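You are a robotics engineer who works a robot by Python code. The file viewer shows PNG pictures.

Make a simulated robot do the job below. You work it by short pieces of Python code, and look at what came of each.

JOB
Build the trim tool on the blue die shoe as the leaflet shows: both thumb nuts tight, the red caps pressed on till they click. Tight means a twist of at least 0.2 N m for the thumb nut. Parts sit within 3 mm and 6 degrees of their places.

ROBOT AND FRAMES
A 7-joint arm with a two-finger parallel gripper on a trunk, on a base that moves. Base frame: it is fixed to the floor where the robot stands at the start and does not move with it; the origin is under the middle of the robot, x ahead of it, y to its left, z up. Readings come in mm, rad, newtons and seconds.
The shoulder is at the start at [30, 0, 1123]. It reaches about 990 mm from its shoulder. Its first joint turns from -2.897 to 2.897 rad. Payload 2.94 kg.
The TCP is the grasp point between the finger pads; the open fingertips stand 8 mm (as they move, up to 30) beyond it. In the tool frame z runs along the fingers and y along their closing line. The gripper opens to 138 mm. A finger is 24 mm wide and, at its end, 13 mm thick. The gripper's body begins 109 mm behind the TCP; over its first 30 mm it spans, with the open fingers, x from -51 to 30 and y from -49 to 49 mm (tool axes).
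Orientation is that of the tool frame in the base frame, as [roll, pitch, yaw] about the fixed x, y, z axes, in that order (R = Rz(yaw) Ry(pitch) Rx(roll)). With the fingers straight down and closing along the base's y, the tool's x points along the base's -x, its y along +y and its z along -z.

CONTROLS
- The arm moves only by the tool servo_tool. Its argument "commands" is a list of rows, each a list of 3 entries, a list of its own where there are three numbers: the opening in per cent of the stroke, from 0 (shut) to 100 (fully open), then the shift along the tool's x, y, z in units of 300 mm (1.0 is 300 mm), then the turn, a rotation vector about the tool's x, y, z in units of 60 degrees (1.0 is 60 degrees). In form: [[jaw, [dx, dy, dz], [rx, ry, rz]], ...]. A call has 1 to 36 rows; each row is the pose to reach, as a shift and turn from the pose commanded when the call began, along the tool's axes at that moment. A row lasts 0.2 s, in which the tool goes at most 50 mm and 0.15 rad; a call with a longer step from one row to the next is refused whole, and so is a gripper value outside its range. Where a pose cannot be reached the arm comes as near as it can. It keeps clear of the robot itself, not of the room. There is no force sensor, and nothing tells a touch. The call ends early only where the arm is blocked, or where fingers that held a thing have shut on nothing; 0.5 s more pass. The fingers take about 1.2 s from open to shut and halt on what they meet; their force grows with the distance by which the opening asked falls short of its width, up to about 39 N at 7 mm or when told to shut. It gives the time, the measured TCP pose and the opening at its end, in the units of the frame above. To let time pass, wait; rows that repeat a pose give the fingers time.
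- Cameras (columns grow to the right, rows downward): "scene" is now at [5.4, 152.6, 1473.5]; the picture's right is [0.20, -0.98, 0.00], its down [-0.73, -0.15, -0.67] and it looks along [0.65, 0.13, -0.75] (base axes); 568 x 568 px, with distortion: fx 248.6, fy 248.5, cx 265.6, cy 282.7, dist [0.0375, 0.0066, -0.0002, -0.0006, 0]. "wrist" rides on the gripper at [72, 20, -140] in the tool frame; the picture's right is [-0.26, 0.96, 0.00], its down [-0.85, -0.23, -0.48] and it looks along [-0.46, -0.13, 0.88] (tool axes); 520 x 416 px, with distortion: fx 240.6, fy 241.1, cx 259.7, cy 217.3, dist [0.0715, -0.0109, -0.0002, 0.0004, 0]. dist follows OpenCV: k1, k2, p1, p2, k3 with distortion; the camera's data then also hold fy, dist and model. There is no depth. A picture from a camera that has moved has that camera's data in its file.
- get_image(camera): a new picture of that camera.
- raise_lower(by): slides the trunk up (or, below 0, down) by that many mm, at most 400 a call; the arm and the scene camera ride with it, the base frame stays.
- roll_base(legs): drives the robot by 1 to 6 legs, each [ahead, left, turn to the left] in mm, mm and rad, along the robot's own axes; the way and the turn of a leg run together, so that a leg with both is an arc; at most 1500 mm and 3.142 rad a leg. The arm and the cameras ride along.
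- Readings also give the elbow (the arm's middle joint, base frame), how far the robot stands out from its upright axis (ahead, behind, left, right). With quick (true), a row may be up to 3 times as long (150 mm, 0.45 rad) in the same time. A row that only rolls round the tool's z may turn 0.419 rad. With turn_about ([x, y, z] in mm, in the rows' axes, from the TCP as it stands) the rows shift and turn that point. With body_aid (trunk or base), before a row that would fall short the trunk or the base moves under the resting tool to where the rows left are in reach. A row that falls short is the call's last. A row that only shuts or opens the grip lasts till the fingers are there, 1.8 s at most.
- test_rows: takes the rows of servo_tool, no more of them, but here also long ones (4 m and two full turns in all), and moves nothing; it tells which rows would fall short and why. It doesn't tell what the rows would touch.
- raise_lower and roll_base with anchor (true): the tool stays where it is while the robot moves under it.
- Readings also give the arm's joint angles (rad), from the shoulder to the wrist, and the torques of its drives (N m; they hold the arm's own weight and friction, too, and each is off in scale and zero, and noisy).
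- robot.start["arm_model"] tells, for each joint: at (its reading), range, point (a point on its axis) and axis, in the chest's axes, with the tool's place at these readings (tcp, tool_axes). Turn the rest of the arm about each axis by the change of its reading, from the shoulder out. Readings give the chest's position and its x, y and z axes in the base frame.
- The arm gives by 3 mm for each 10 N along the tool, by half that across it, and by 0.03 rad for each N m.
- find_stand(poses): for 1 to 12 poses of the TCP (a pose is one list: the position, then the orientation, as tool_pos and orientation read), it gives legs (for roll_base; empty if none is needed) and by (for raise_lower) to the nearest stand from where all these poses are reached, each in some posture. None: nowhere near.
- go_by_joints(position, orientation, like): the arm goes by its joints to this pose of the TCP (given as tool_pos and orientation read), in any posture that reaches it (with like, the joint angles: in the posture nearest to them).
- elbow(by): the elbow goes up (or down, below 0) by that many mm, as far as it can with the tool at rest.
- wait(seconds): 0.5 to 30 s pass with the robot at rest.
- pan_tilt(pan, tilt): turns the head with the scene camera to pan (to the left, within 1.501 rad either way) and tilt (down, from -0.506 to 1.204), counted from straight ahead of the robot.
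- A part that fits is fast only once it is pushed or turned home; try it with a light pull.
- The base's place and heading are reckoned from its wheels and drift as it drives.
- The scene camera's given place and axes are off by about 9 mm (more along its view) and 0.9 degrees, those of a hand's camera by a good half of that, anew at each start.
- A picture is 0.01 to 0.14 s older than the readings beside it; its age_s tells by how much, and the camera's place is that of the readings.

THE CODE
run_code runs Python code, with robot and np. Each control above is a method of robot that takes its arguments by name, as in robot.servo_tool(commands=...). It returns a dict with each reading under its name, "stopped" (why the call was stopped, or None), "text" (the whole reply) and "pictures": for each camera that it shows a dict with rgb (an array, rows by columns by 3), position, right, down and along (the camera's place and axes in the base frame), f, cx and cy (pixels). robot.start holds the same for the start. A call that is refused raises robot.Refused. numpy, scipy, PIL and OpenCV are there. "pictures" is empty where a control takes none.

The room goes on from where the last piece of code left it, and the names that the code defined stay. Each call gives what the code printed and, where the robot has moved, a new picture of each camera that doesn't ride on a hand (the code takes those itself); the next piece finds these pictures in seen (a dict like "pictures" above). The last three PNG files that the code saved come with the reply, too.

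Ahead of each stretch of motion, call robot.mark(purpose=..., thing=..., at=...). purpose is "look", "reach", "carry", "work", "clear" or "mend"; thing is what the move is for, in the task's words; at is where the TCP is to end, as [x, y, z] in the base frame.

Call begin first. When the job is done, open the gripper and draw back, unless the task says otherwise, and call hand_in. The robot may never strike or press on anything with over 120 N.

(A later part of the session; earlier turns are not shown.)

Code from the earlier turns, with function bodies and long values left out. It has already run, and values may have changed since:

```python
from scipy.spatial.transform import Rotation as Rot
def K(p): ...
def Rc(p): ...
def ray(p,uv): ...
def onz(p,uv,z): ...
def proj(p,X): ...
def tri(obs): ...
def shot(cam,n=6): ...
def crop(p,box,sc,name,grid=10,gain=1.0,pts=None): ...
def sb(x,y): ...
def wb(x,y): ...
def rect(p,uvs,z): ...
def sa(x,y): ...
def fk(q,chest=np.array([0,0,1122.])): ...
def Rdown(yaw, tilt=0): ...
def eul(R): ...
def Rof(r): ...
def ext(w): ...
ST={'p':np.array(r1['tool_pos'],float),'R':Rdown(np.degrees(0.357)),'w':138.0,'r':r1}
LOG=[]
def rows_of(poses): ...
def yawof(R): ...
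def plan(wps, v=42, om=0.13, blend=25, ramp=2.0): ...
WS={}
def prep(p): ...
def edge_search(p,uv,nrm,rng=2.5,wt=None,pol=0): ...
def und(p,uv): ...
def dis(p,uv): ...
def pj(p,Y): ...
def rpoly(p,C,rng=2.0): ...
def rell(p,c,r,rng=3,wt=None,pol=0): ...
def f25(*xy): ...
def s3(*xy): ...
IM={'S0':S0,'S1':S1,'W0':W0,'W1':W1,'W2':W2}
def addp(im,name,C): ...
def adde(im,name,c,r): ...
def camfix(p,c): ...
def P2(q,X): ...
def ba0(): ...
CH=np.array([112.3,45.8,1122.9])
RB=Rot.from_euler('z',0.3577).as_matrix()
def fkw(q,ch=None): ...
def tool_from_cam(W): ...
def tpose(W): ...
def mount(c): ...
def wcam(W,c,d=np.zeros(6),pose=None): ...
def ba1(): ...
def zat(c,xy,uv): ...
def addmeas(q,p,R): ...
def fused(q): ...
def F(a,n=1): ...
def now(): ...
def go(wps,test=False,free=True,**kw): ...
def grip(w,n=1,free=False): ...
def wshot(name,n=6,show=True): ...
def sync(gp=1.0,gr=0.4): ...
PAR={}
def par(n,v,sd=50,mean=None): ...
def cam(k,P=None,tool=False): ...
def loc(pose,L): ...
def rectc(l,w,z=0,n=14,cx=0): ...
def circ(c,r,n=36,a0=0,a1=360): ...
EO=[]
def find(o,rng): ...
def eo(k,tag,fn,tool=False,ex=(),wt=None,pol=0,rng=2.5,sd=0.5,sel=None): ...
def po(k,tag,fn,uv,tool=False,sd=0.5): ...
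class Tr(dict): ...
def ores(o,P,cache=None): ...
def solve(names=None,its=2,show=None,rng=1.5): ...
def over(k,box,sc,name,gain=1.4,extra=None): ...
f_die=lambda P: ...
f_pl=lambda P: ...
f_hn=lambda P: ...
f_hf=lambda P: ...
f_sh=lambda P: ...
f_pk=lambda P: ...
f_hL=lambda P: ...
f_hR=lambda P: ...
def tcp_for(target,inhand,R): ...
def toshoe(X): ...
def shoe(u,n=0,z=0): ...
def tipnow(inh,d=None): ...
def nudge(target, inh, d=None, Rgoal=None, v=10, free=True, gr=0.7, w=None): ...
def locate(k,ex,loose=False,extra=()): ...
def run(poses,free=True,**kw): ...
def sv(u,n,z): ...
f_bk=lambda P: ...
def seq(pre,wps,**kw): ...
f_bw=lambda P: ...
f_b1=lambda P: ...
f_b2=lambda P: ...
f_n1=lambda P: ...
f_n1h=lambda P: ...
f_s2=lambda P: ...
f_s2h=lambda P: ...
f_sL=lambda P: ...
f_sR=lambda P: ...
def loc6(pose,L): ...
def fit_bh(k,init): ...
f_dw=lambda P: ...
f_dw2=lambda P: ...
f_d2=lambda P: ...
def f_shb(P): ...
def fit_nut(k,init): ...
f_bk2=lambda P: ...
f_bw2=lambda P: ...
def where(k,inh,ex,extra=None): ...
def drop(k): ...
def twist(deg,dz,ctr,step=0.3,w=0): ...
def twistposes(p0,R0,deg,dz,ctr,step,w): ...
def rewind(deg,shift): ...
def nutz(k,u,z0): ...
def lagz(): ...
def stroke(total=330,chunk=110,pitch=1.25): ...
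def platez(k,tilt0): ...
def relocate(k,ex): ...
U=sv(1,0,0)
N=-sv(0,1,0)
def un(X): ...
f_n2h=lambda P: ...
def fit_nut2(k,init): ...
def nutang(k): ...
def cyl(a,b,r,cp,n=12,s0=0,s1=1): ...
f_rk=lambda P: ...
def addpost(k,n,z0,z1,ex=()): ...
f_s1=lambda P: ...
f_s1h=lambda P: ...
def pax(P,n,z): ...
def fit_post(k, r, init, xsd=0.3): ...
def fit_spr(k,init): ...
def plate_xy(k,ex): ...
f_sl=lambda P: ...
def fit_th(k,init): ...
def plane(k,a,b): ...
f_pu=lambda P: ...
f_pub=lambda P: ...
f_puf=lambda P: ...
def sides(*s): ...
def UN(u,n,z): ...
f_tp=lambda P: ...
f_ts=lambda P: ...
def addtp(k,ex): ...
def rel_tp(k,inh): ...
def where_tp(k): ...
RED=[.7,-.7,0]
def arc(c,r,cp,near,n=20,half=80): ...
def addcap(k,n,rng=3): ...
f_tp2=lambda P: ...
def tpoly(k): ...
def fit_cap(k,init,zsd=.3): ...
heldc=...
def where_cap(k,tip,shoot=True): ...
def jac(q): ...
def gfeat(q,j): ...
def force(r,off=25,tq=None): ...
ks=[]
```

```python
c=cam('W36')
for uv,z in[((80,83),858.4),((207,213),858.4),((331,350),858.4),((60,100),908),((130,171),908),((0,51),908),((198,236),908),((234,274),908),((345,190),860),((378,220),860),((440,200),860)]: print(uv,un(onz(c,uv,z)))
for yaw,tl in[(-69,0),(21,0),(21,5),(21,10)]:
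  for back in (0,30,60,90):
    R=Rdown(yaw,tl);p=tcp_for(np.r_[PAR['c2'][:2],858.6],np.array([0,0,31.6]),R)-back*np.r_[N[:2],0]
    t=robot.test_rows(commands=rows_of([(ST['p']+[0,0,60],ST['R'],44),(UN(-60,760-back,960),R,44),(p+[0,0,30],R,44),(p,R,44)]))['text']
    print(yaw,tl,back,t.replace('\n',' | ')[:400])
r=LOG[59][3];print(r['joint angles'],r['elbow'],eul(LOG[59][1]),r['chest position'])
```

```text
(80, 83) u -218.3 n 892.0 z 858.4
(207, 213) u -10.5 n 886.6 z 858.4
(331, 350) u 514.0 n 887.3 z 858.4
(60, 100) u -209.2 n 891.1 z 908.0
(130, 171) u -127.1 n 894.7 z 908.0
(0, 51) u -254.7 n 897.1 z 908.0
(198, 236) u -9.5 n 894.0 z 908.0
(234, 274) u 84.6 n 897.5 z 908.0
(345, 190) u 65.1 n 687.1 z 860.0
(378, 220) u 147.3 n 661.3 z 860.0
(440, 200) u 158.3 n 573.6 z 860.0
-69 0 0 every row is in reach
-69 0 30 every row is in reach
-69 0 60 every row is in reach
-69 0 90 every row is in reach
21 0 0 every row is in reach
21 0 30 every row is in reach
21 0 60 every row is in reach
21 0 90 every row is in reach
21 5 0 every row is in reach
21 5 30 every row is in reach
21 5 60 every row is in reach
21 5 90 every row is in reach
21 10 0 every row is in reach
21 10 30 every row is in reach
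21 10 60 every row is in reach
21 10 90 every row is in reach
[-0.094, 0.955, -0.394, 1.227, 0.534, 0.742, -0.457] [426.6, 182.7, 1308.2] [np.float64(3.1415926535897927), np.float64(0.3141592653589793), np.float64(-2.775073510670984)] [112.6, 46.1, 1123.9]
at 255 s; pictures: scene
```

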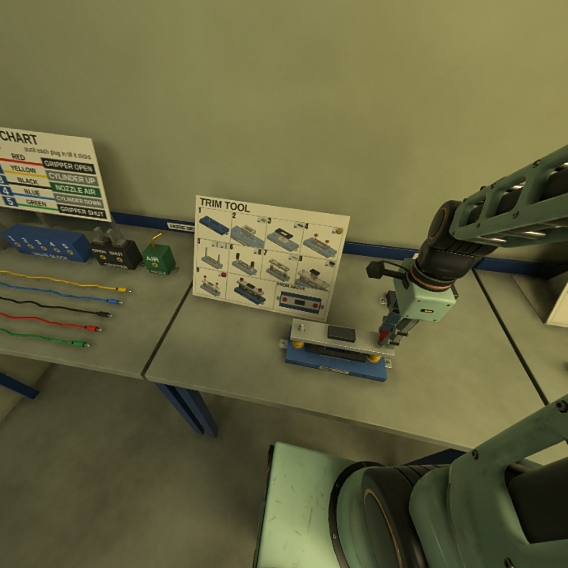

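```python
S=shot('scene');cs=camfix(S,PAR['cs'])
A,Pp,t,Rt=jac(ST['r']['joint angles']);A=A@RB.T;Pp=Pp@RB.T*1000+CH;t=RB@t*1000+CH;Rt=RB@Rt
def ring(c,a,r,n=40):
    e1=np.cross(a,[.3,.5,.8]);e1/=np.linalg.norm(e1);e2=np.cross(a,e1);th=np.linspace(0,2*np.pi,n,endpoint=False);return c+r*(np.outer(np.cos(th),e1)+np.outer(np.sin(th),e2))
X=[ring(Pp[5]-A[4]*d,A[4],35) for d in (60,120,180)]+[ring(Pp[5]+A[5]*d,A[5],40) for d in(-35,35)]+[ring(t-Rt[:,2]*d,Rt[:,2],45) for d in (180,)]
X+=[np.array([UN(u,716+(u-62)*25/426,1117) for u in np.linspace(62,488,30)])]
crop(cs,(300,120,568,360),5,'s.png',gain=1.7,pts=list(P2(cs,np.vstack(X))),grid=20)
print(F(Pp[5]),F(t))
```

```text
[452.0 125.1 1270.0] [452.9 125.2 998.0]
at 255 s; pictures: s.png
```

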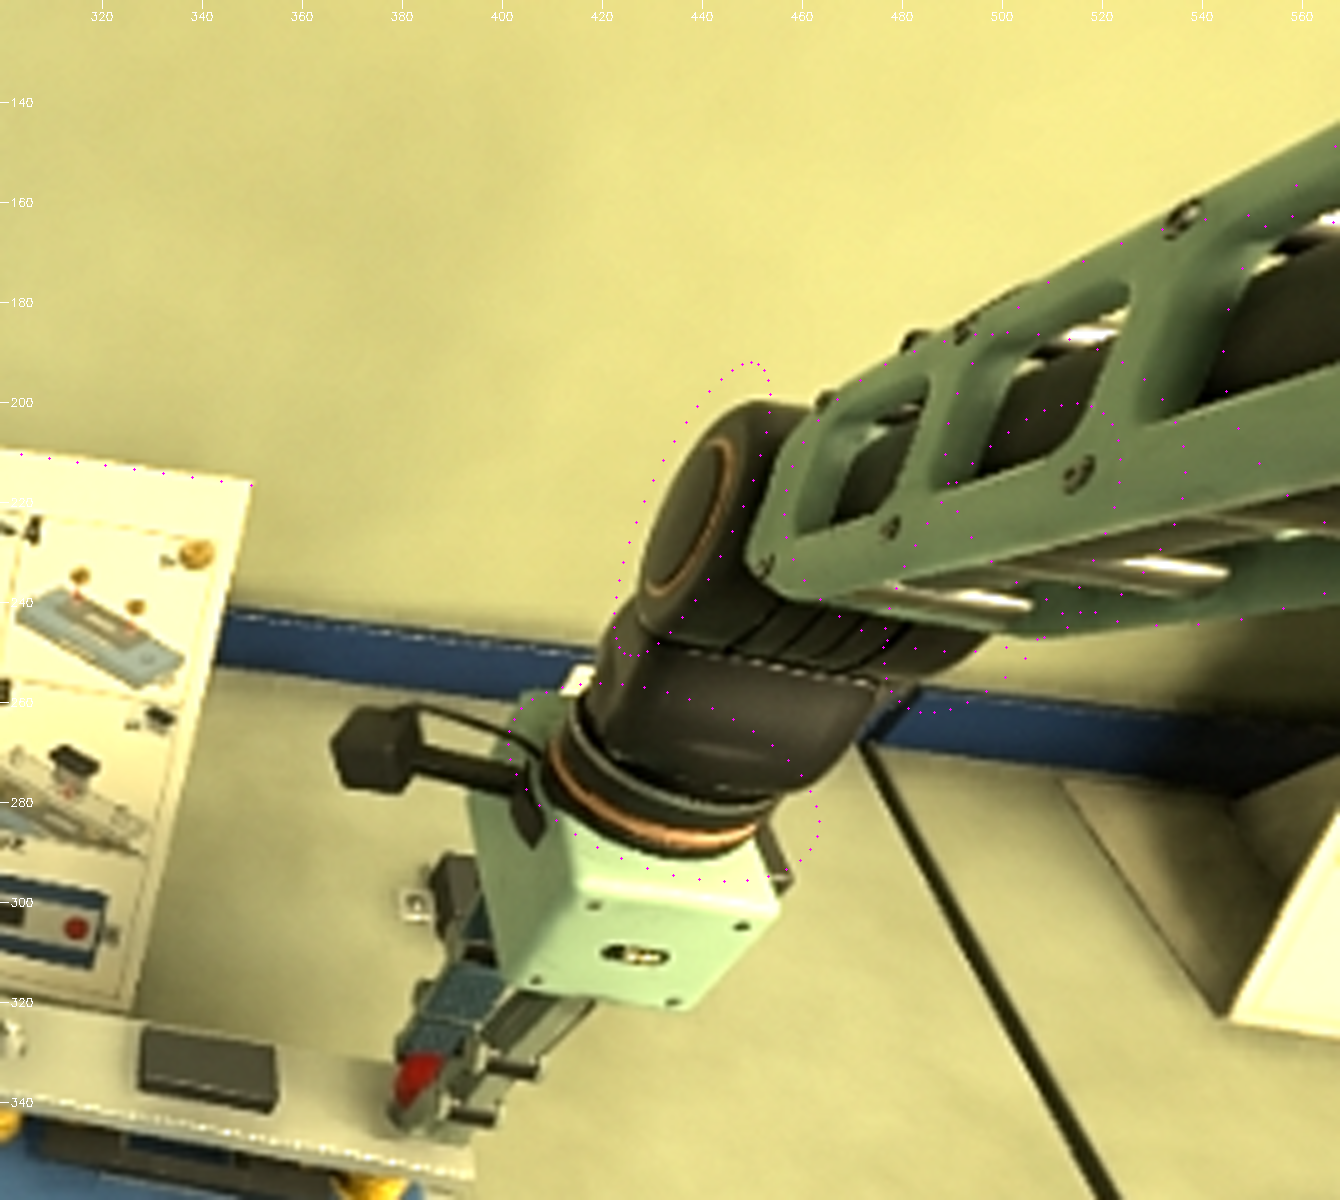

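```python
p3=ST['p'].copy()
robot.mark(purpose='work',thing='press the capped thick post back home',at=[float(p3[0]),float(p3[1]),994.5])
r=run([(p3-[0,0,z],ST['R'],0) for z in (2.5,6,9)],free=False);print(F(force(r)[0][:3]))
e=where_cap('W91',PAR['tR'])
if e[2]<-10.6:
    robot.mark(purpose='clear',thing='red cap on the thick post',at=[float(p3[0]),float(p3[1]),1100.])
    r=run([(p3-[0,0,4],ST['R'],0),(p3-[0,0,3.5],ST['R'],44),(p3-[0,0,3.5],ST['R'],44)]);print(F(force(r)[0][:3]))
    wshot('W92',show=False);crop(WS['W92'],(130,120,390,330),4,'w.png',gain=1.3)
```

```text
t 256.1 at [453.9 126.3 995.1] yaw -68.97 w 27.8 | err [1.1 0.2 5.4] [1.4 -1.7 0.4] | read err [0.2 -0.3 6.1] [1.5 -1.1 -0.3] 
   q [-0.26, 0.024, -0.405, 2.307, 0.014, 0.81, 1.407] tq [1.2, -2.84, 0.05, -3.07, 0.06, -0.5, -0.01] dchest [-0.7 0.6 0.4]
[1.2 0.4 -9.7]
   cam err [-0.1 -0.3 5.5] [1.0 -2.3 -0.2]
median res px 0.08
  dW91 [-0.40 -0.73 -0.53 0.25 -0.34 -0.42] +- [0.16 0.24 0.37 1.66 1.42 1.38]
  REL TIP [-0.17 -0.27 -11.21] tilt [2.0 1.6]
t 257.0 at [453.3 125.9 995.5] yaw -69.07 w 44.1 | err [0.5 -0.1 0.2] [1.3 -2.4 -1.2] | read err [0.1 0.1 0.5] [1.5 -1.1 -0.3] 
   q [-0.26, 0.021, -0.405, 2.309, 0.012, 0.81, 1.41] tq [0.63, -5.57, 0.05, -4.92, 0.01, -0.13, 0.04] dchest [1.8 0.9 -0.1]
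[-0.1 0.1 -0.3]
   cam err [-0.1 0.1 -0.1] [1.4 -2.5 -0.3]
at 257 s; pictures: scene, w.png
```

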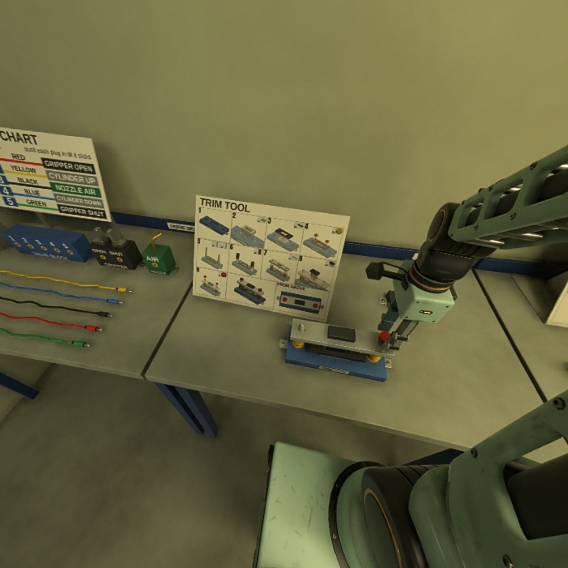

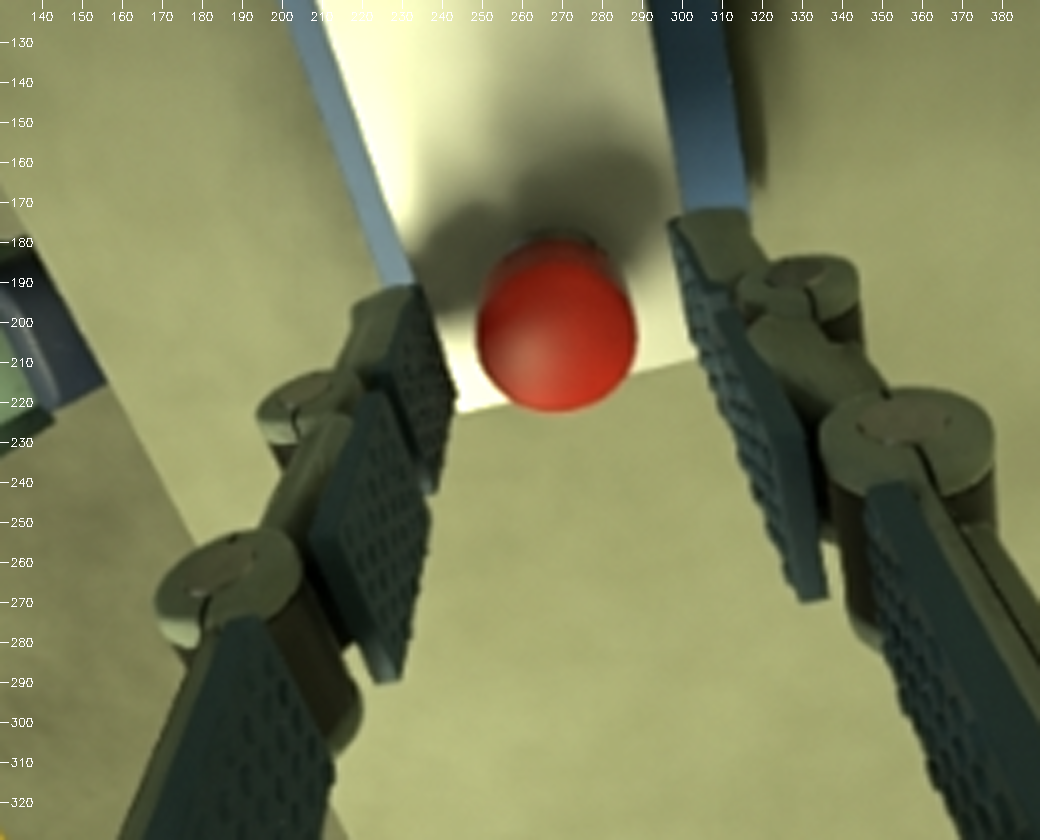

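```python
ch_before=np.mean([l[3]['chest position'] for l in LOG[-30:]],0);tp_before=np.array(ST['r']['tool_pos']);q_before=ST['r']['joint angles'];print(F(ch_before),F(CH))
robot.mark(purpose='clear',thing='red cap on the thick post',at=list(map(float,ST['p']+[0,0,100])))
r=robot.raise_lower(by=100);print(r['text'])
print(F(np.array(r['chest position'])-ch_before),F(np.array(r['tool_pos'])-tp_before),F(np.array(r['joint angles'])-q_before,3))
RL=r
```

```text
[112.8 46.4 1123.2] [112.3 45.8 1122.9]
time_s: 258.8
tool_pos: [453.0, 125.5, 1094.7]
orientation: [3.14, -0.001, 1.937]
gripper_width: 44.1
joint angles: [-0.29, 0.023, -0.436, 2.309, 0.014, 0.81, 1.407]
joint torques: [0.5, -5.74, -0.04, -5.13, -0.09, 0.0, 0.08]
elbow: [182.6, 69.4, 1581.7]
trunk travel left (down, up): [-444.0, 10.0]
robot x, y, heading: [114.2, 48.3, 0.355]
stands out: [394.0, 283.0, 283.0, 283.0]
chest position: [112.5, 46.4, 1222.5]
chest axes: [[0.9365, 0.3505, 0.0002], [-0.3505, 0.9365, 0.0], [-0.0002, 0.0, 1.0]]
head pan, tilt: [0.202, 0.841]
[-0.3 0.0 99.3] [0.2 -0.7 99.0] [-0.030 0.002 -0.031 0.000 0.002 0.000 -0.003]
at 259 s; pictures: scene
```

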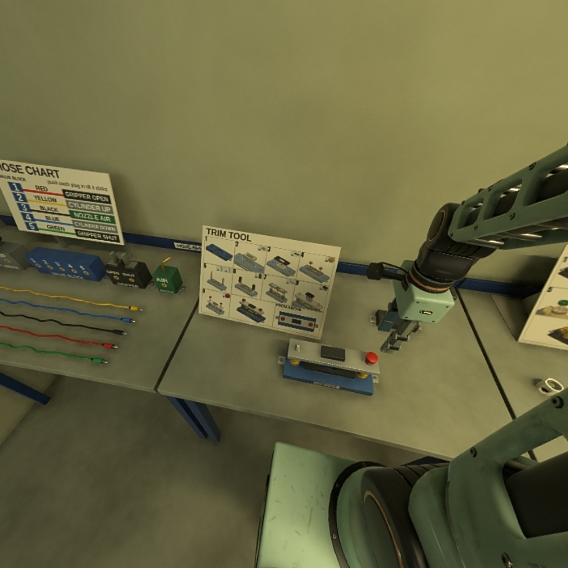

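```python
CH[2]+=99.3;ST['p']=ST['p']+[0,0,99.3];ST['r']=RL;ST['free']=True
wshot('W93')
U3=np.r_[U[:2],0];N3=np.r_[N[:2],0]
Rc=Rot.from_rotvec(-np.radians(2)*U3).as_matrix()@Rdown(-69);print(F(Rc[:,2],3),Rc[:,2]@N3)
g2=tcp_for(np.r_[PAR['c2'][:2],858.6],np.array([0,0,32.3]),Rc);print(un(g2))
hov=g2-Rc[:,2]*45
wps=[(UN(-62,720,1010),Rc,44),(UN(-50,820,965),Rc,44),(UN(40,826,950),Rc,44),(hov,Rc,44)]
def handpts(w=44):
    P=[[x,y,z] for x in(-51,30) for y in(-49,49) for z in(-109,-140,-175)]+[[x,y,z] for x in(58,95) for y in(3,38) for z in(-118,-165)]
    P+=[[x,s*(w/2+t),z] for x in(-15,15) for s in(-1,1) for t,z in((13,30),(22,0),(28,-30),(28,-100))]
    P+=[[42*np.cos(a),42*np.sin(a),z] for a in np.linspace(0,6.28,12) for z in(-190,-230,-272,-305)]
    return np.array(P,float)
def clear(p,R):
    X=p+handpts()@R.T;u,n,z=X@U3,X@N3,X[:,2]
    back=760+(724-760)*(z-860)/257;front=560+(z-860)*.58
    d=np.maximum.reduce([60-u,n-back,(front-n)*.86,z-1117]);return d.min(),897-n.max(),z.min()
ps=go(wps,test=True,v=40)
for p,R,w in ps: print(un(p),F(clear(p,R)))
```

```text
cam err [-0.7 -0.3 -0.6] [2.3 -1.2 0.8]
[0.033 0.013 -0.999] 0.03489949670250025
u 179.1 n 828.2 z 890.9
18 every row is in reach
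u -45.1 n 476.8 z 1091.5 [141.9 370.2 1061.5]
u -47.0 n 503.8 z 1082.5 [114.2 343.3 1052.3]
u -49.5 n 539.8 z 1070.4 [94.5 307.5 1040.1]
u -52.0 n 575.7 z 1058.4 [97.0 271.7 1027.9]
u -54.5 n 611.7 z 1046.3 [77.1 235.9 1015.6]
u -57.0 n 647.6 z 1034.3 [40.7 200.1 1003.4]
u -59.5 n 683.6 z 1022.2 [24.5 164.3 991.2]
u -61.0 n 719.3 z 1009.6 [26.0 128.7 978.4]
u -57.9 n 754.0 z 994.7 [28.3 94.1 963.5]
u -53.8 n 788.5 z 979.2 [60.6 59.6 948.0]
u -43.0 n 816.6 z 965.5 [68.4 31.5 934.3]
u -9.4 n 822.7 z 958.2 [39.4 25.4 927.0]
u 28.0 n 825.1 z 952.1 [30.9 23.0 920.9]
u 65.7 n 826.1 z 947.4 [31.3 22.0 916.2]
u 103.5 n 826.3 z 943.5 [30.9 21.8 912.3]
u 141.3 n 826.5 z 939.7 [30.6 21.6 908.5]
u 169.7 n 826.6 z 936.8 [30.3 21.5 905.6]
u 179.1 n 826.6 z 935.9 [30.2 21.4 904.6]
at 259 s; pictures: scene, w.png
```

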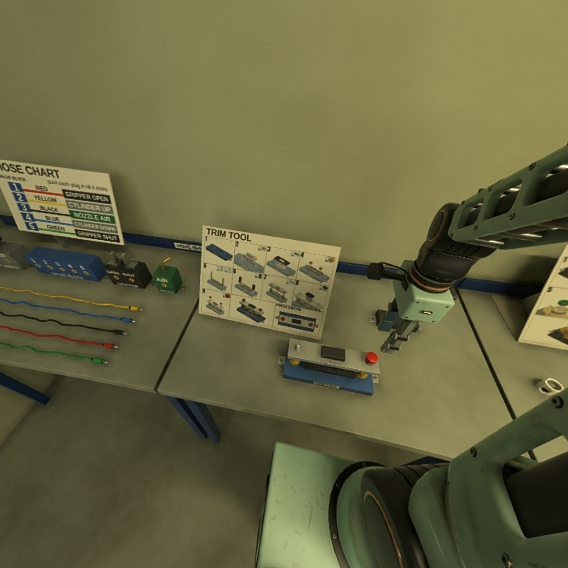

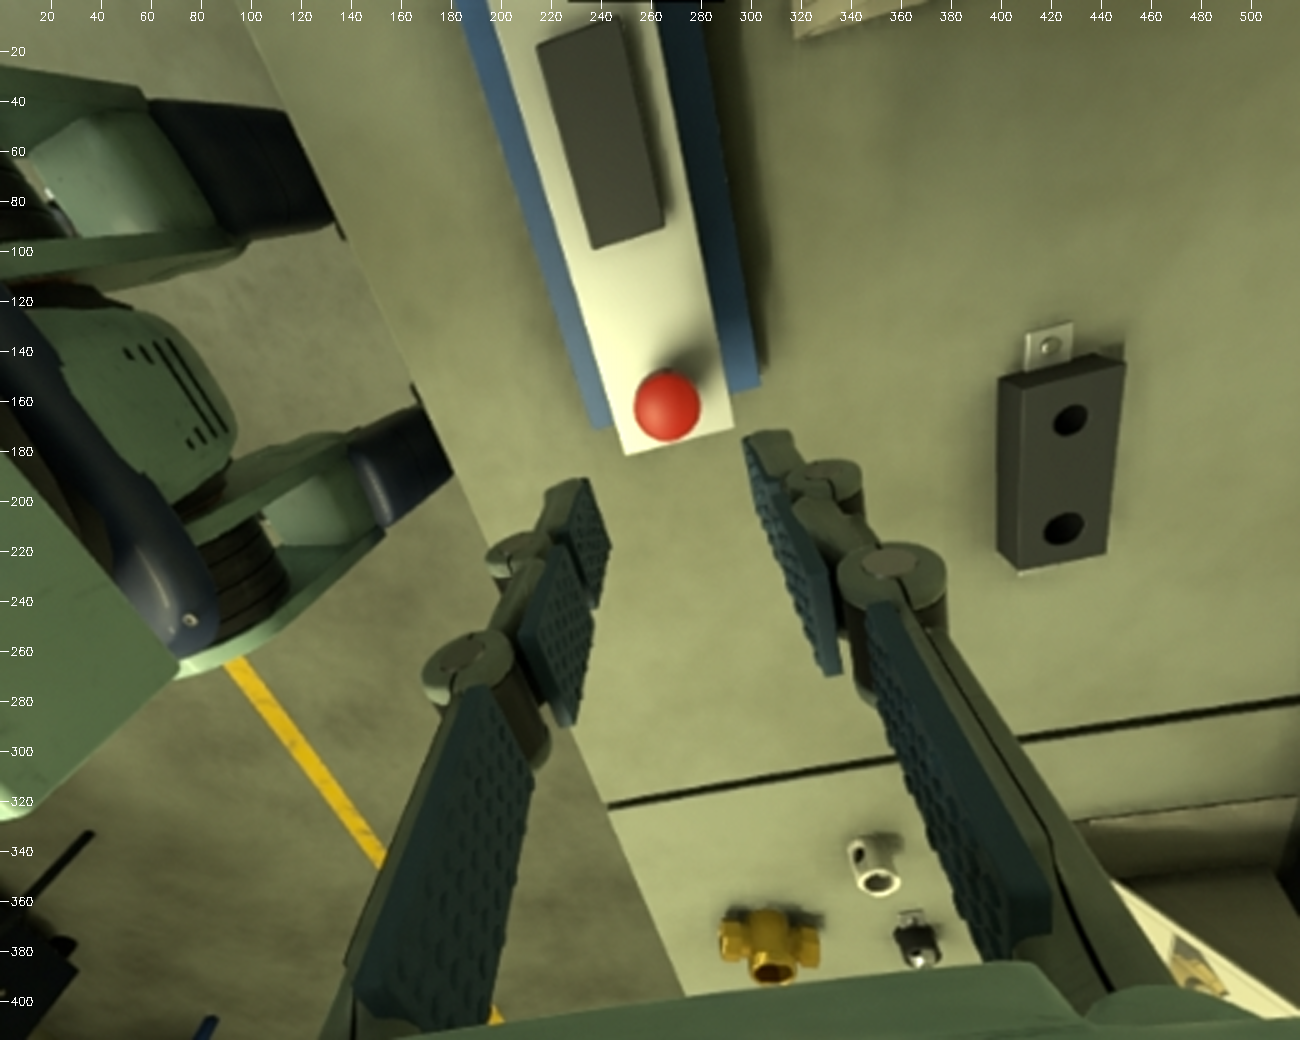

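```python
robot.mark(purpose='reach',thing='second red cap, behind the leaflet',at=list(map(float,g2)))
r=go([(UN(-76,715,1010),Rc,44),(UN(-50,815,965),Rc,44),(UN(55,823,945),Rc,44)],v=36,blend=35,ramp=2.5)
print(un(np.array(r['elbow'])),F(force(r)[0][:3]))
wshot('W94')
```

```text
t 262.5 at [748.3 346.8 946.7] yaw -68.95 w 44.1 | err [-0.3 0.6 1.7] [-1.9 -3.4 0.8] | read err [-0.5 0.4 1.6] [-2.8 -3.9 0.7] 
   q [-0.229, 1.131, -0.314, 0.946, 0.318, 1.068, 1.506] tq [0.93, -18.3, -1.17, -5.43, 0.14, -0.23, -0.02] dchest [0.3 0.6 0.4]
u 67.1 n 484.0 z 1347.3 [0.0 0.2 -0.2]
Traceback (most recent call last):
  File "code120", line 4, in <module>
    wshot('W94')
    ~~~~~^^^^^^^
  File "code17", line 32, in wshot
    pc,Rcm=tool_from_cam(p)
           ~~~~~~~~~~~~~^^^
  File "code14", line 7, in tool_from_cam
    R=Rc(W)@MN_R.T; return W['position']-R@MN_t,R
      ~~^^^
TypeError: 'numpy.ndarray' object is not callable
at 262 s; pictures: scene
```

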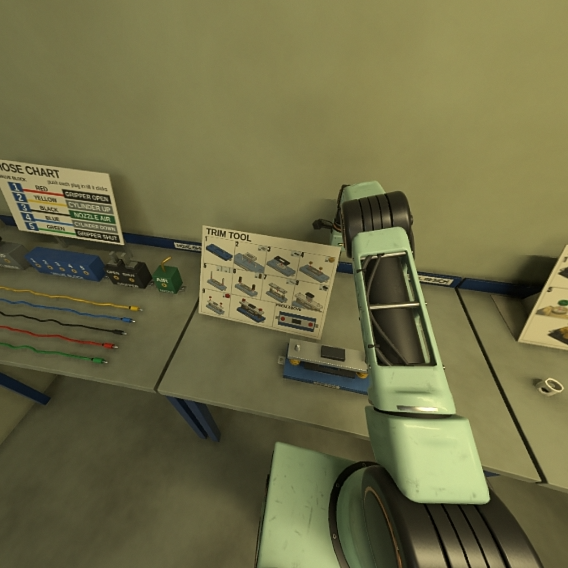

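```python
Rcap=Rc
import linecache,re
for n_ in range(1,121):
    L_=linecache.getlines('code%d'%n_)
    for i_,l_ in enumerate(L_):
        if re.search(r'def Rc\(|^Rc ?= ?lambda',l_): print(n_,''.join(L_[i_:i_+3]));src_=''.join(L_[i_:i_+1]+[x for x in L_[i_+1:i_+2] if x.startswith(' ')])
exec(src_)
import types
used={n for f in list(globals().values()) if isinstance(f,types.FunctionType) and f.__code__.co_filename.startswith('code') for n in f.__code__.co_names}
print([n for n in ['free','A','t','S','c','X','ps','cs','e','r','Pp','Rt','ring','clear','force','jac','ks','a','b','h','sc','x','y','u','v','s','d','f','k','p','R','w','Y','j'] if n in used])
wshot('W94');
```

```text
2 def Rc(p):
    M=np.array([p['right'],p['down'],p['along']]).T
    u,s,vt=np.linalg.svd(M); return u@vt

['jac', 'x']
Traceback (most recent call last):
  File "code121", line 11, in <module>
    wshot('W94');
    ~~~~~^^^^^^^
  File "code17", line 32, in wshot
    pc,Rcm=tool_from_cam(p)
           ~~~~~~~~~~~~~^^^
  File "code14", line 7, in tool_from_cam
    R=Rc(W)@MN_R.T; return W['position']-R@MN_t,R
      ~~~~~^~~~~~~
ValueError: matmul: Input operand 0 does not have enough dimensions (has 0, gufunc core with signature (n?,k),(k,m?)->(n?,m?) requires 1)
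at 262 s; pictures: none, as the robot has not moved
```

```python
def Rc(p):
    M=np.array([p['right'],p['down'],p['along']]).T
    u,s,vt=np.linalg.svd(M); return u@vt
wshot('W94');
```

```text
cam err [-1.1 0.4 1.3] [-2.5 -3.1 1.8]
at 262 s; pictures: w.png
```

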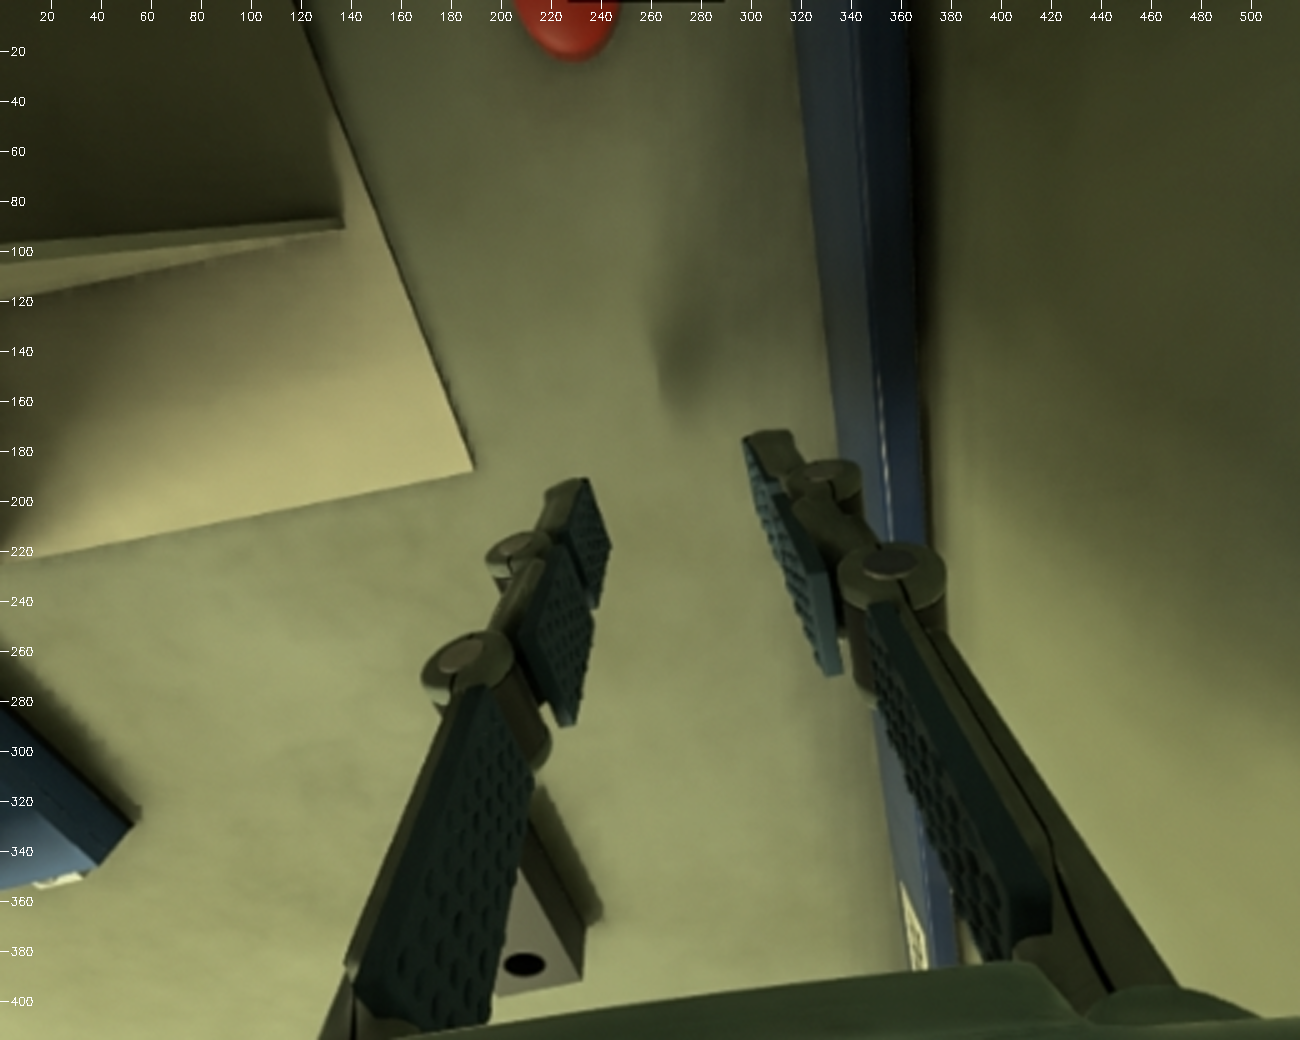

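```python
c=cam('W94')
for uv,z in[((189,187),860),((137,89),860),((117,0),860),((317,0),858.4),((334,180),858.4),((354,190),908),((368,190),908),((228,23),870.4)]: print(uv,un(onz(c,uv,z)))
print(un(PAR['c2']));par('c2',np.r_[PAR['c2'][:2],870.4],[4,4,.3])
eo('W94','c2t',lambda P:circ(P['c2'],P['cs_'][0],20,-69-70,-69+70),wt=RED,rng=4)
solve(['c2','dW94'],show=['c2']);print(un(PAR['c2']))
over('W94',(190,0,270,50),10,'w.png',gain=2,extra=P2(cam('W94'),circ(PAR['c2'],13.8)[:36]))
```

```text
(189, 187) u 61.6 n 750.4 z 860.0
(137, 89) u 145.6 n 744.5 z 860.0
(117, 0) u 193.5 n 758.0 z 860.0
(317, 0) u 161.5 n 886.7 z 858.4
(334, 180) u 30.8 n 885.0 z 858.4
(354, 190) u 40.4 n 886.4 z 908.0
(368, 190) u 37.5 n 896.4 z 908.0
(228, 23) u 163.8 n 825.1 z 870.4
u 179.1 n 829.3 z 870.0
median res px 0.20
  c2 [709.94 463.93 870.04] +- [0.23 0.19 0.24]
u 178.8 n 829.0 z 870.0
at 262 s; pictures: w.png
```

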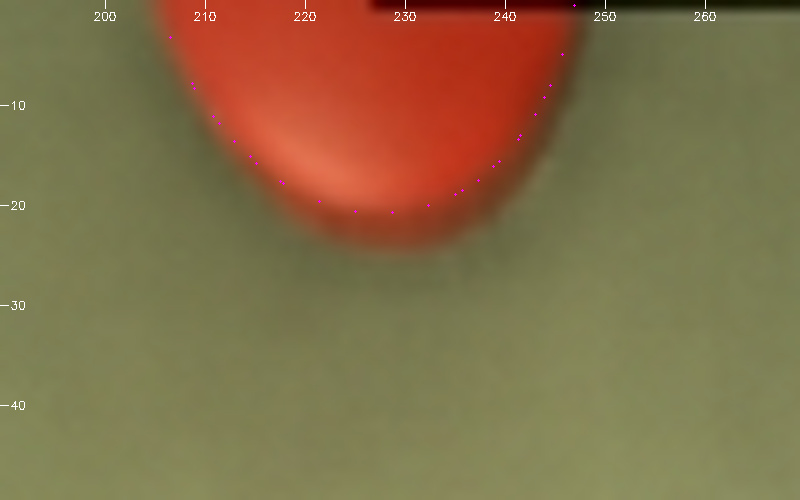

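```python
g2=tcp_for(np.r_[PAR['c2'][:2],858.6],np.array([0,0,32.3]),Rcap)
robot.mark(purpose='reach',thing='second red cap, behind the leaflet',at=list(map(float,g2)))
r=go([(g2-Rcap[:,2]*32-U3*4,Rcap,44),(g2,Rcap,44)],v=24,blend=18,ramp=3)
print(un(np.array(r['elbow'])),F(force(r)[0][:3]))
wshot('W95',show=False);par('dW95',np.zeros(6),[1.2,1.2,1.5,2,2,2]);addcap('W95','c2');solve(['dW95'],show=['dW95'])
p,R=cam('W95')['T'];print('cap rim in tool',F(R.T@(PAR['c2']-p),2))
over('W95',(130,120,390,330),4,'w.png',gain=1.8)
```

```text
t 264.8 at [708.6 464.7 890.3] yaw -68.91 w 44.1 | err [-0.3 1.2 -0.6] [-3.7 -1.5 1.4] | read err [0.0 1.6 -0.8] [-3.6 1.1 2.7] 
   q [-0.37, 1.339, -0.309, 0.677, 0.319, 1.122, 1.726] tq [0.99, -19.64, -1.09, -5.69, 0.09, -0.28, -0.03] dchest [0.3 0.6 0.4]
u 118.6 n 490.9 z 1275.6 [0.2 0.1 0.4]
   cam err [-0.5 1.5 1.1] [-0.8 0.1 1.4]
median res px 0.01
  dW95 [0.41 0.57 -0.23 0.05 -0.05 0.00] +- [0.20 0.64 1.09 2.00 2.00 2.00]
cap rim in tool [-1.68 -0.29 20.66]
at 265 s; pictures: scene, w.png
```

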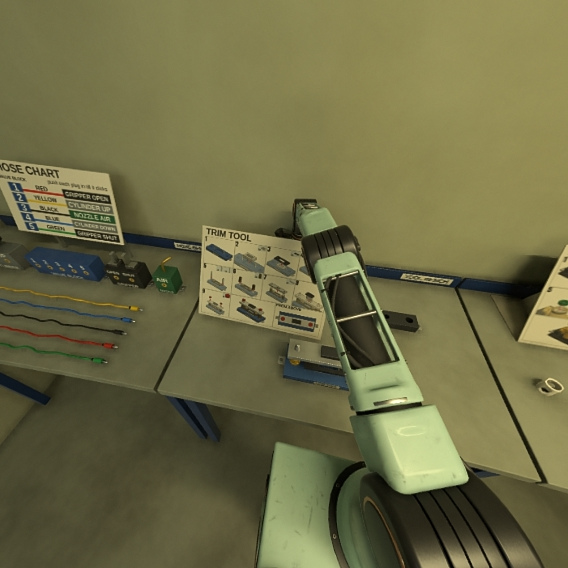

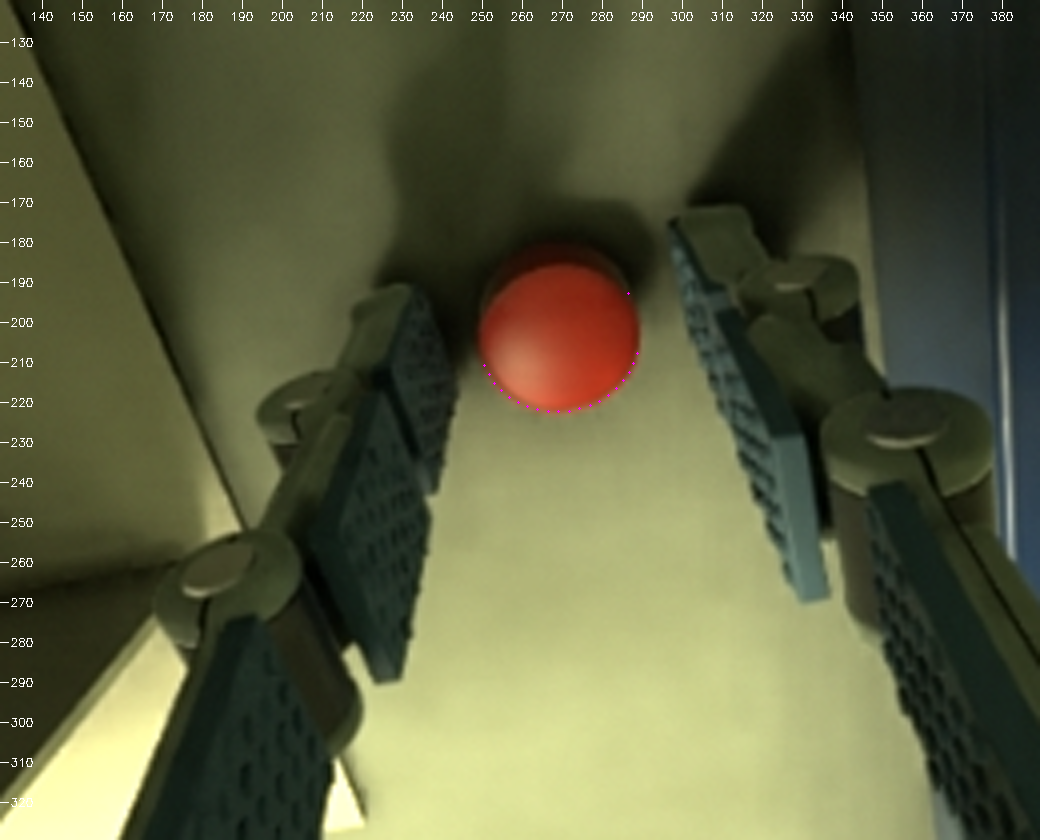

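```python
r=grip(0);print(F(force(r)[0][:3]))
wshot('W96',show=False);fit_cap('W96',[-1.5,-.2,20.3],zsd=1)
over('W96',(130,120,390,330),4,'w.png',gain=1.8)
print(heldc)
Rv=Rdown(-69)
inh=np.r_[PAR['ch'][:2],PAR['ch'][2]+12.1]
hl=tcp_for(PAR['tL']+[0,0,3],inh,Rv);print(un(hl))
```

```text
t 265.6 at [708.5 464.8 890.9] yaw -68.80 w 27.7 | err [-0.4 1.3 0.0] [-2.9 -1.1 3.4] | read err [0.1 1.6 -0.7] [-0.7 -1.0 0.7] 
   q [-0.37, 1.339, -0.309, 0.677, 0.319, 1.122, 1.724] tq [0.87, -18.84, -1.26, -5.82, 0.03, -0.18, 0.04] dchest [0.3 0.6 0.4]
[0.1 -0.2 -0.1]
   cam err [-0.5 1.5 1.1] [-0.2 -0.0 1.1]
median res px 0.20
  ch [-1.09 -0.14 19.69] +- [0.29 0.12 0.60]
[[225.5 191.5]
 [245.5 186.7]
 [251.5 183.5]
 [267.5 176.3]
 [282.7 181.5]
 [284.3 174.7]
 [303.5 172.3]
 [329.5 191.5]
 [357.5 227.5]
 [413.5 371.5]
 [413.5 415.5]
 [383.5 383.5]
 [310.7 273.5]
 [297.5 239.5]
 [288.3 207.5]
 [279.5 221.5]
 [257.5 222.7]
 [250.7 215.5]
 [245.5 287.5]
 [223.5 319.5]
 [203.5 415.5]
 [141.5 415.5]
 [183.5 263.5]
 [207.5 215.5]]
u 144.8 n 467.9 z 1008.0
at 266 s; pictures: scene, w.png
```

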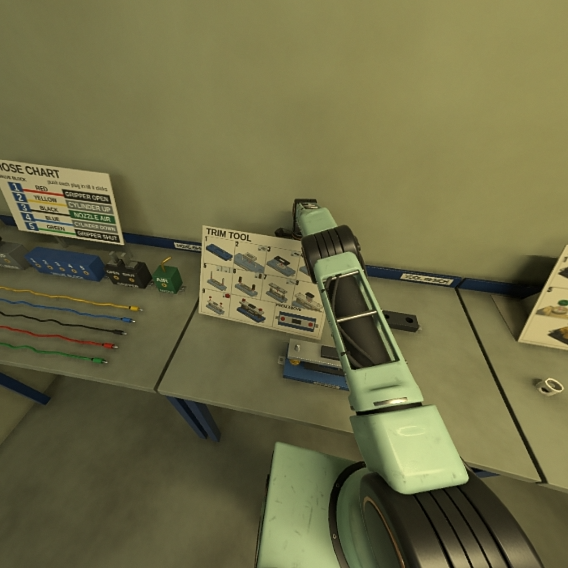

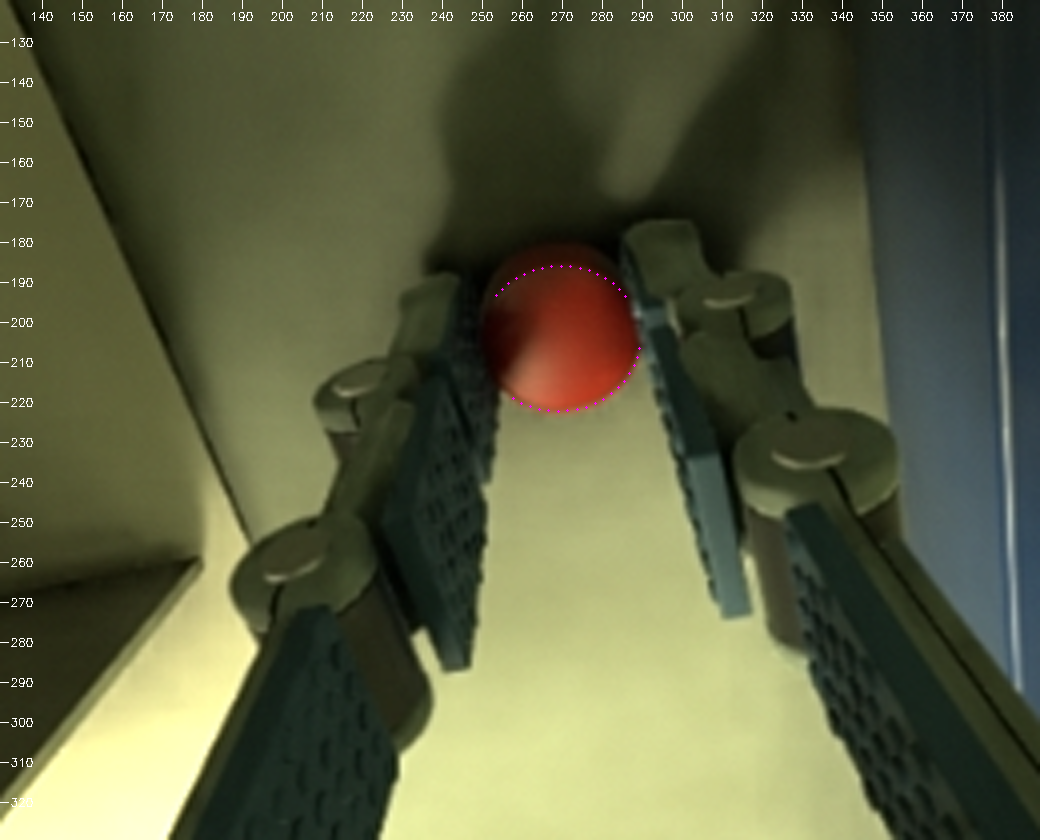

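```python
pre=hl-U3*17+[0,0,15]
wps=[(g2-Rcap[:,2]*35,Rcap,0),(UN(50,824,948),Rcap,0),(UN(-50,816,968),Rcap,0),(UN(-76,715,1012),Rcap,0),(UN(-45,590,1042),Rv,0),(UN(90,478,1040),Rv,0),(pre,Rv,0)]
ps=go(wps,test=True,v=34,blend=28,ramp=3)
C_=np.array([clear(p,R) for p,R,w in ps]);print(C_.min(0))
if C_[:,0].min()>20 and C_[:,1].min()>17 and len(ps)<=36:
    robot.mark(purpose='carry',thing='second red cap onto the thin post',at=list(map(float,hl-[0,0,8])))
    r=run(ps)
    wshot('W97',show=False);fit_cap('W97',PAR['ch'].copy(),zsd=.6)
    over('W97',(150,70,410,280),4,'w.png',gain=1.3,extra=P2(cam('W97'),circ(PAR['tL'],4.2)[:36]))
```

```text
25 every row is in reach
[ 25.7  20.4 865.1]
t 271.1 at [391.4 286.9 1023.8] yaw -68.91 w 27.7 | err [0.4 -0.1 0.8] [-3.2 -1.3 1.6] | read err [0.6 0.2 1.2] [-2.4 0.8 -0.3] 
   q [-0.656, 0.237, -0.29, 2.316, 0.112, 0.602, 1.841] tq [0.78, -7.49, -0.23, -4.13, 0.06, -0.17, 0.07] dchest [0.3 0.6 0.4]
   cam err [0.3 -1.2 0.0] [-3.0 0.5 1.4]
median res px 0.30
  ch [-1.51 -0.47 20.03] +- [0.34 0.14 0.57]
at 271 s; pictures: scene, w.png
```

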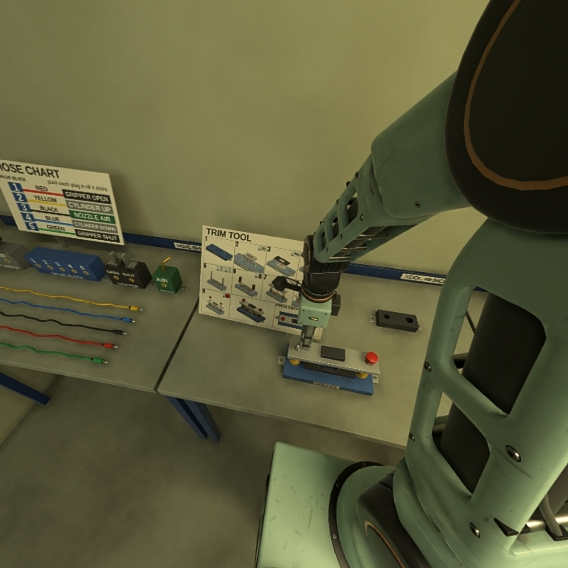

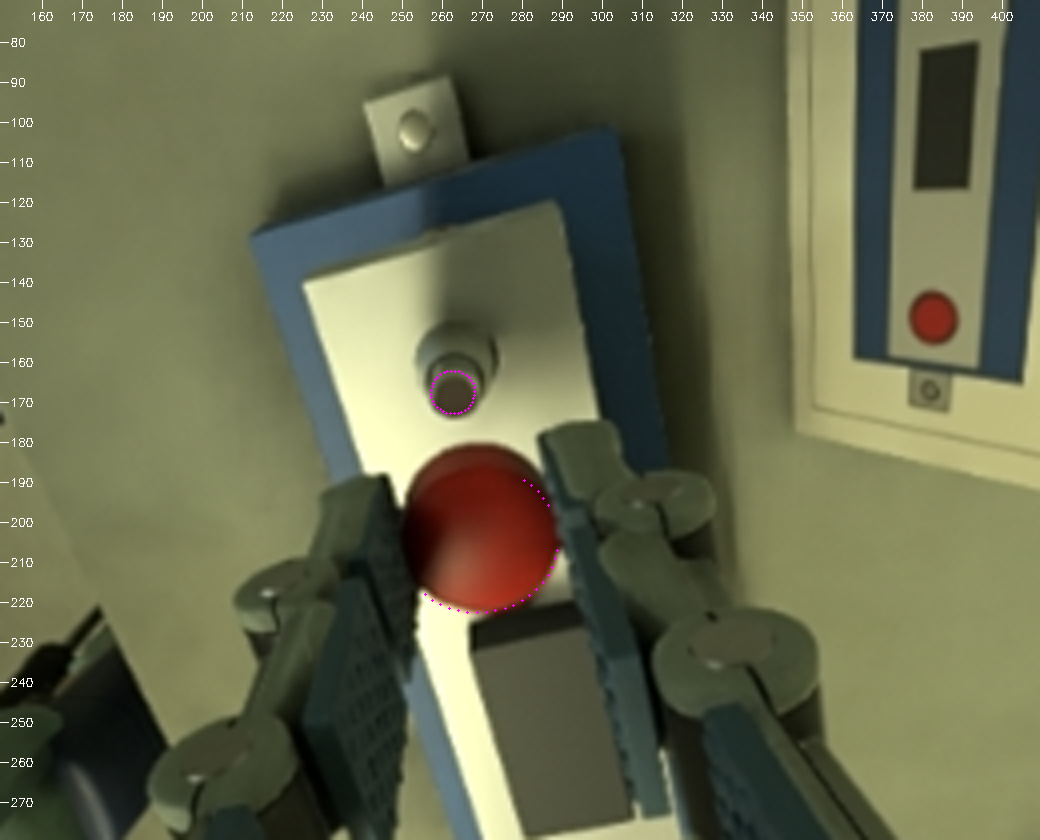

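```python
def where2(k,shoot=True):
    if shoot: wshot(k,n=5,show=False)
    par('d'+k,np.zeros(6),[1.2,1.2,1.5,2,2,2]);eo(k,'tp',f_tp2,ex=[heldc])
    X=loc(PAR['tp2'],[[x,-28,0] for x in np.linspace(-119,119,9)]+[[x,28,0] for x in np.linspace(119,-119,9)]);c=cam(k);Y=(X-c['position'])@c['R'];X=X[np.hypot(Y[:,0],Y[:,1])<1.9*Y[:,2]]
    eo(k,'sh',f_sh,ex=[heldc,P2(c,X)],sd=.8)
    solve(['d'+k],show=['d'+k]);p,R=cam(k)['T'];e=toshoe(p+R@inh)-toshoe(PAR['tL']);print('  REL TIP',F(e,2),'tilt',F(R[:2,2]*1000));return e
def fit_cap2(k,zsd=.6):
    par('ch',PAR['ch'].copy(),[1.5,1.5,zsd]);EO[:]=[o for o in EO if not o['tag'].startswith('ch')]
    eo(k,'ch0',lambda P:circ(P['ch'],P['cs_'][0],24,110,280),tool=True,wt=RED);eo(k,'ch1',lambda P:circ(P['ch']+[0,0,11.6],P['cs_'][0],20,-40,60),tool=True,wt=RED);solve(['ch'],its=3)
e=where2('W97',False)
EO[:]=[o for o in EO if 'tL' not in o['tag']]
old=PAR['tL'].copy();par('tL',np.r_[old[:2],974.0],[2,2,.2]);eo('W97','tLt',lambda P:circ(P['tL'],4.7,16,-69-80,-69+80),rng=2);solve(['tL']);print(F(toshoe(old),2),F(toshoe(PAR['tL']),2))
fit_cap2('W97');inh=np.r_[PAR['ch'][:2],PAR['ch'][2]+12.1];e=where2('W97',False)
over('W97',(205,95,325,230),8,'w.png',gain=1.5,extra=np.vstack([P2(cam('W97'),circ(PAR['tL'],3.6)[:36]),P2(cam('W97'),circ(np.r_[PAR['tL'][:2],949.1],8)[:36])]))
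```

```text
median res px 0.09
  dW97 [-0.39 0.06 0.05 -0.66 0.04 1.68] +- [0.20 0.14 0.35 1.49 1.68 1.20]
  REL TIP [-17.28 0.11 18.72] tilt [1.1 -3.8]
median res px 0.10
  tL [385.15 301.62 974.00] +- [0.17 0.15 0.20]
[94.50 -0.30 92.93] [94.37 -0.20 93.74]
median res px 0.10
  ch [-1.70 -0.21 20.50] +- [0.22 0.15 0.45]
median res px 0.10
  dW97 [-0.39 0.06 0.01 -0.74 0.05 1.66] +- [0.16 0.11 0.31 1.23 1.56 1.07]
  REL TIP [-17.78 0.09 17.07] tilt [1.1 -3.9]
at 271 s; pictures: w.png
```

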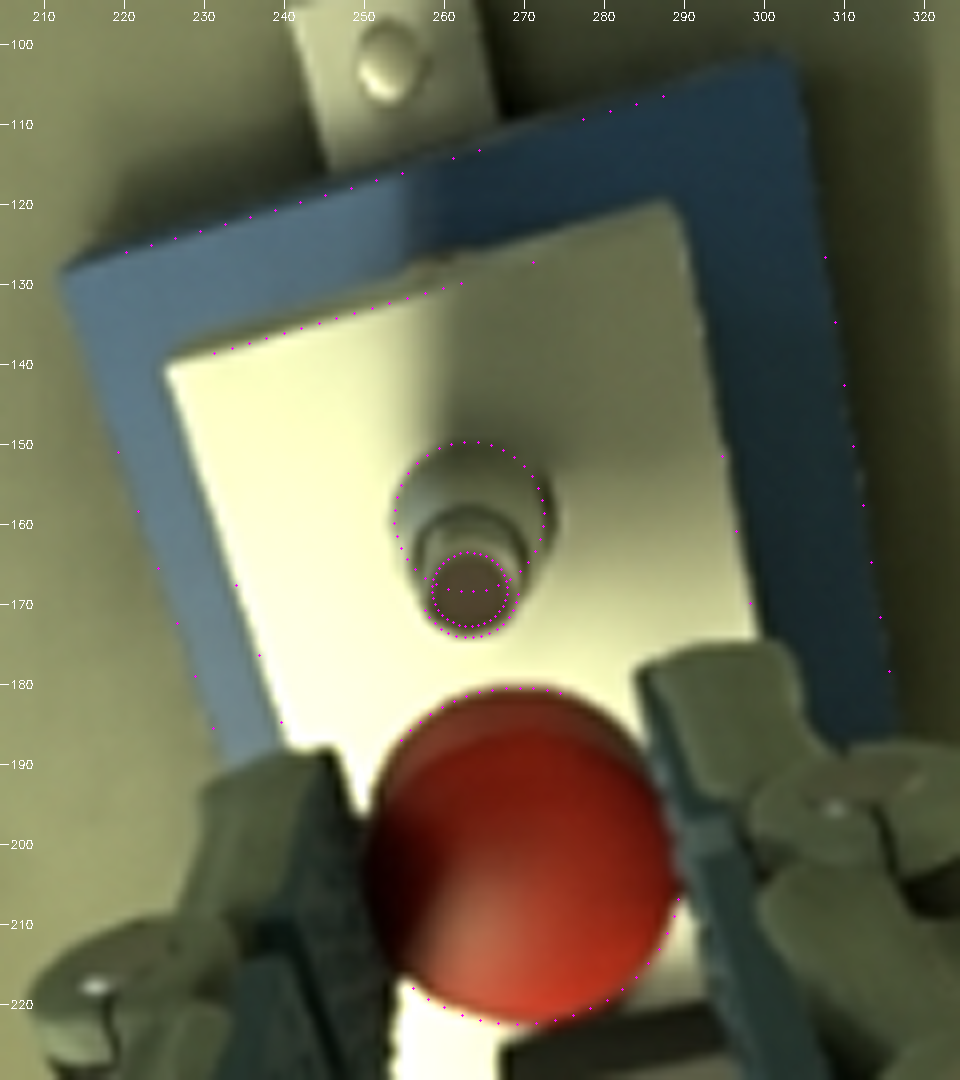

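```python
p1=ST['p']+sv(-e[0],-e[1],0)-[0,0,e[2]-2]
r=go([(p1+[0,0,5],Rv,0),(p1,Rv,0)],v=8,blend=4,ramp=2)
e=where2('W98');over('W98',(205,110,325,240),8,'w.png',gain=1.5)
```

```text
t 272.6 at [385.0 304.3 1009.2] yaw -69.02 w 27.7 | err [0.3 0.7 1.2] [-3.3 -0.6 -0.3] | read err [-0.3 0.9 1.6] [-2.4 0.8 -0.3] 
   q [-0.681, 0.29, -0.267, 2.3, 0.134, 0.567, 1.873] tq [0.66, -8.11, -0.16, -4.35, 0.06, -0.18, 0.05] dchest [0.3 0.6 0.4]
   cam err [0.3 1.6 1.6] [-2.5 -0.8 2.3]
median res px 0.09
  dW98 [-0.37 -0.03 -0.30 -0.32 0.39 2.05] +- [0.23 0.15 0.41 1.49 1.72 1.37]
  REL TIP [0.94 -0.28 2.31] tilt [0.2 -3.5]
at 273 s; pictures: scene, w.png
```

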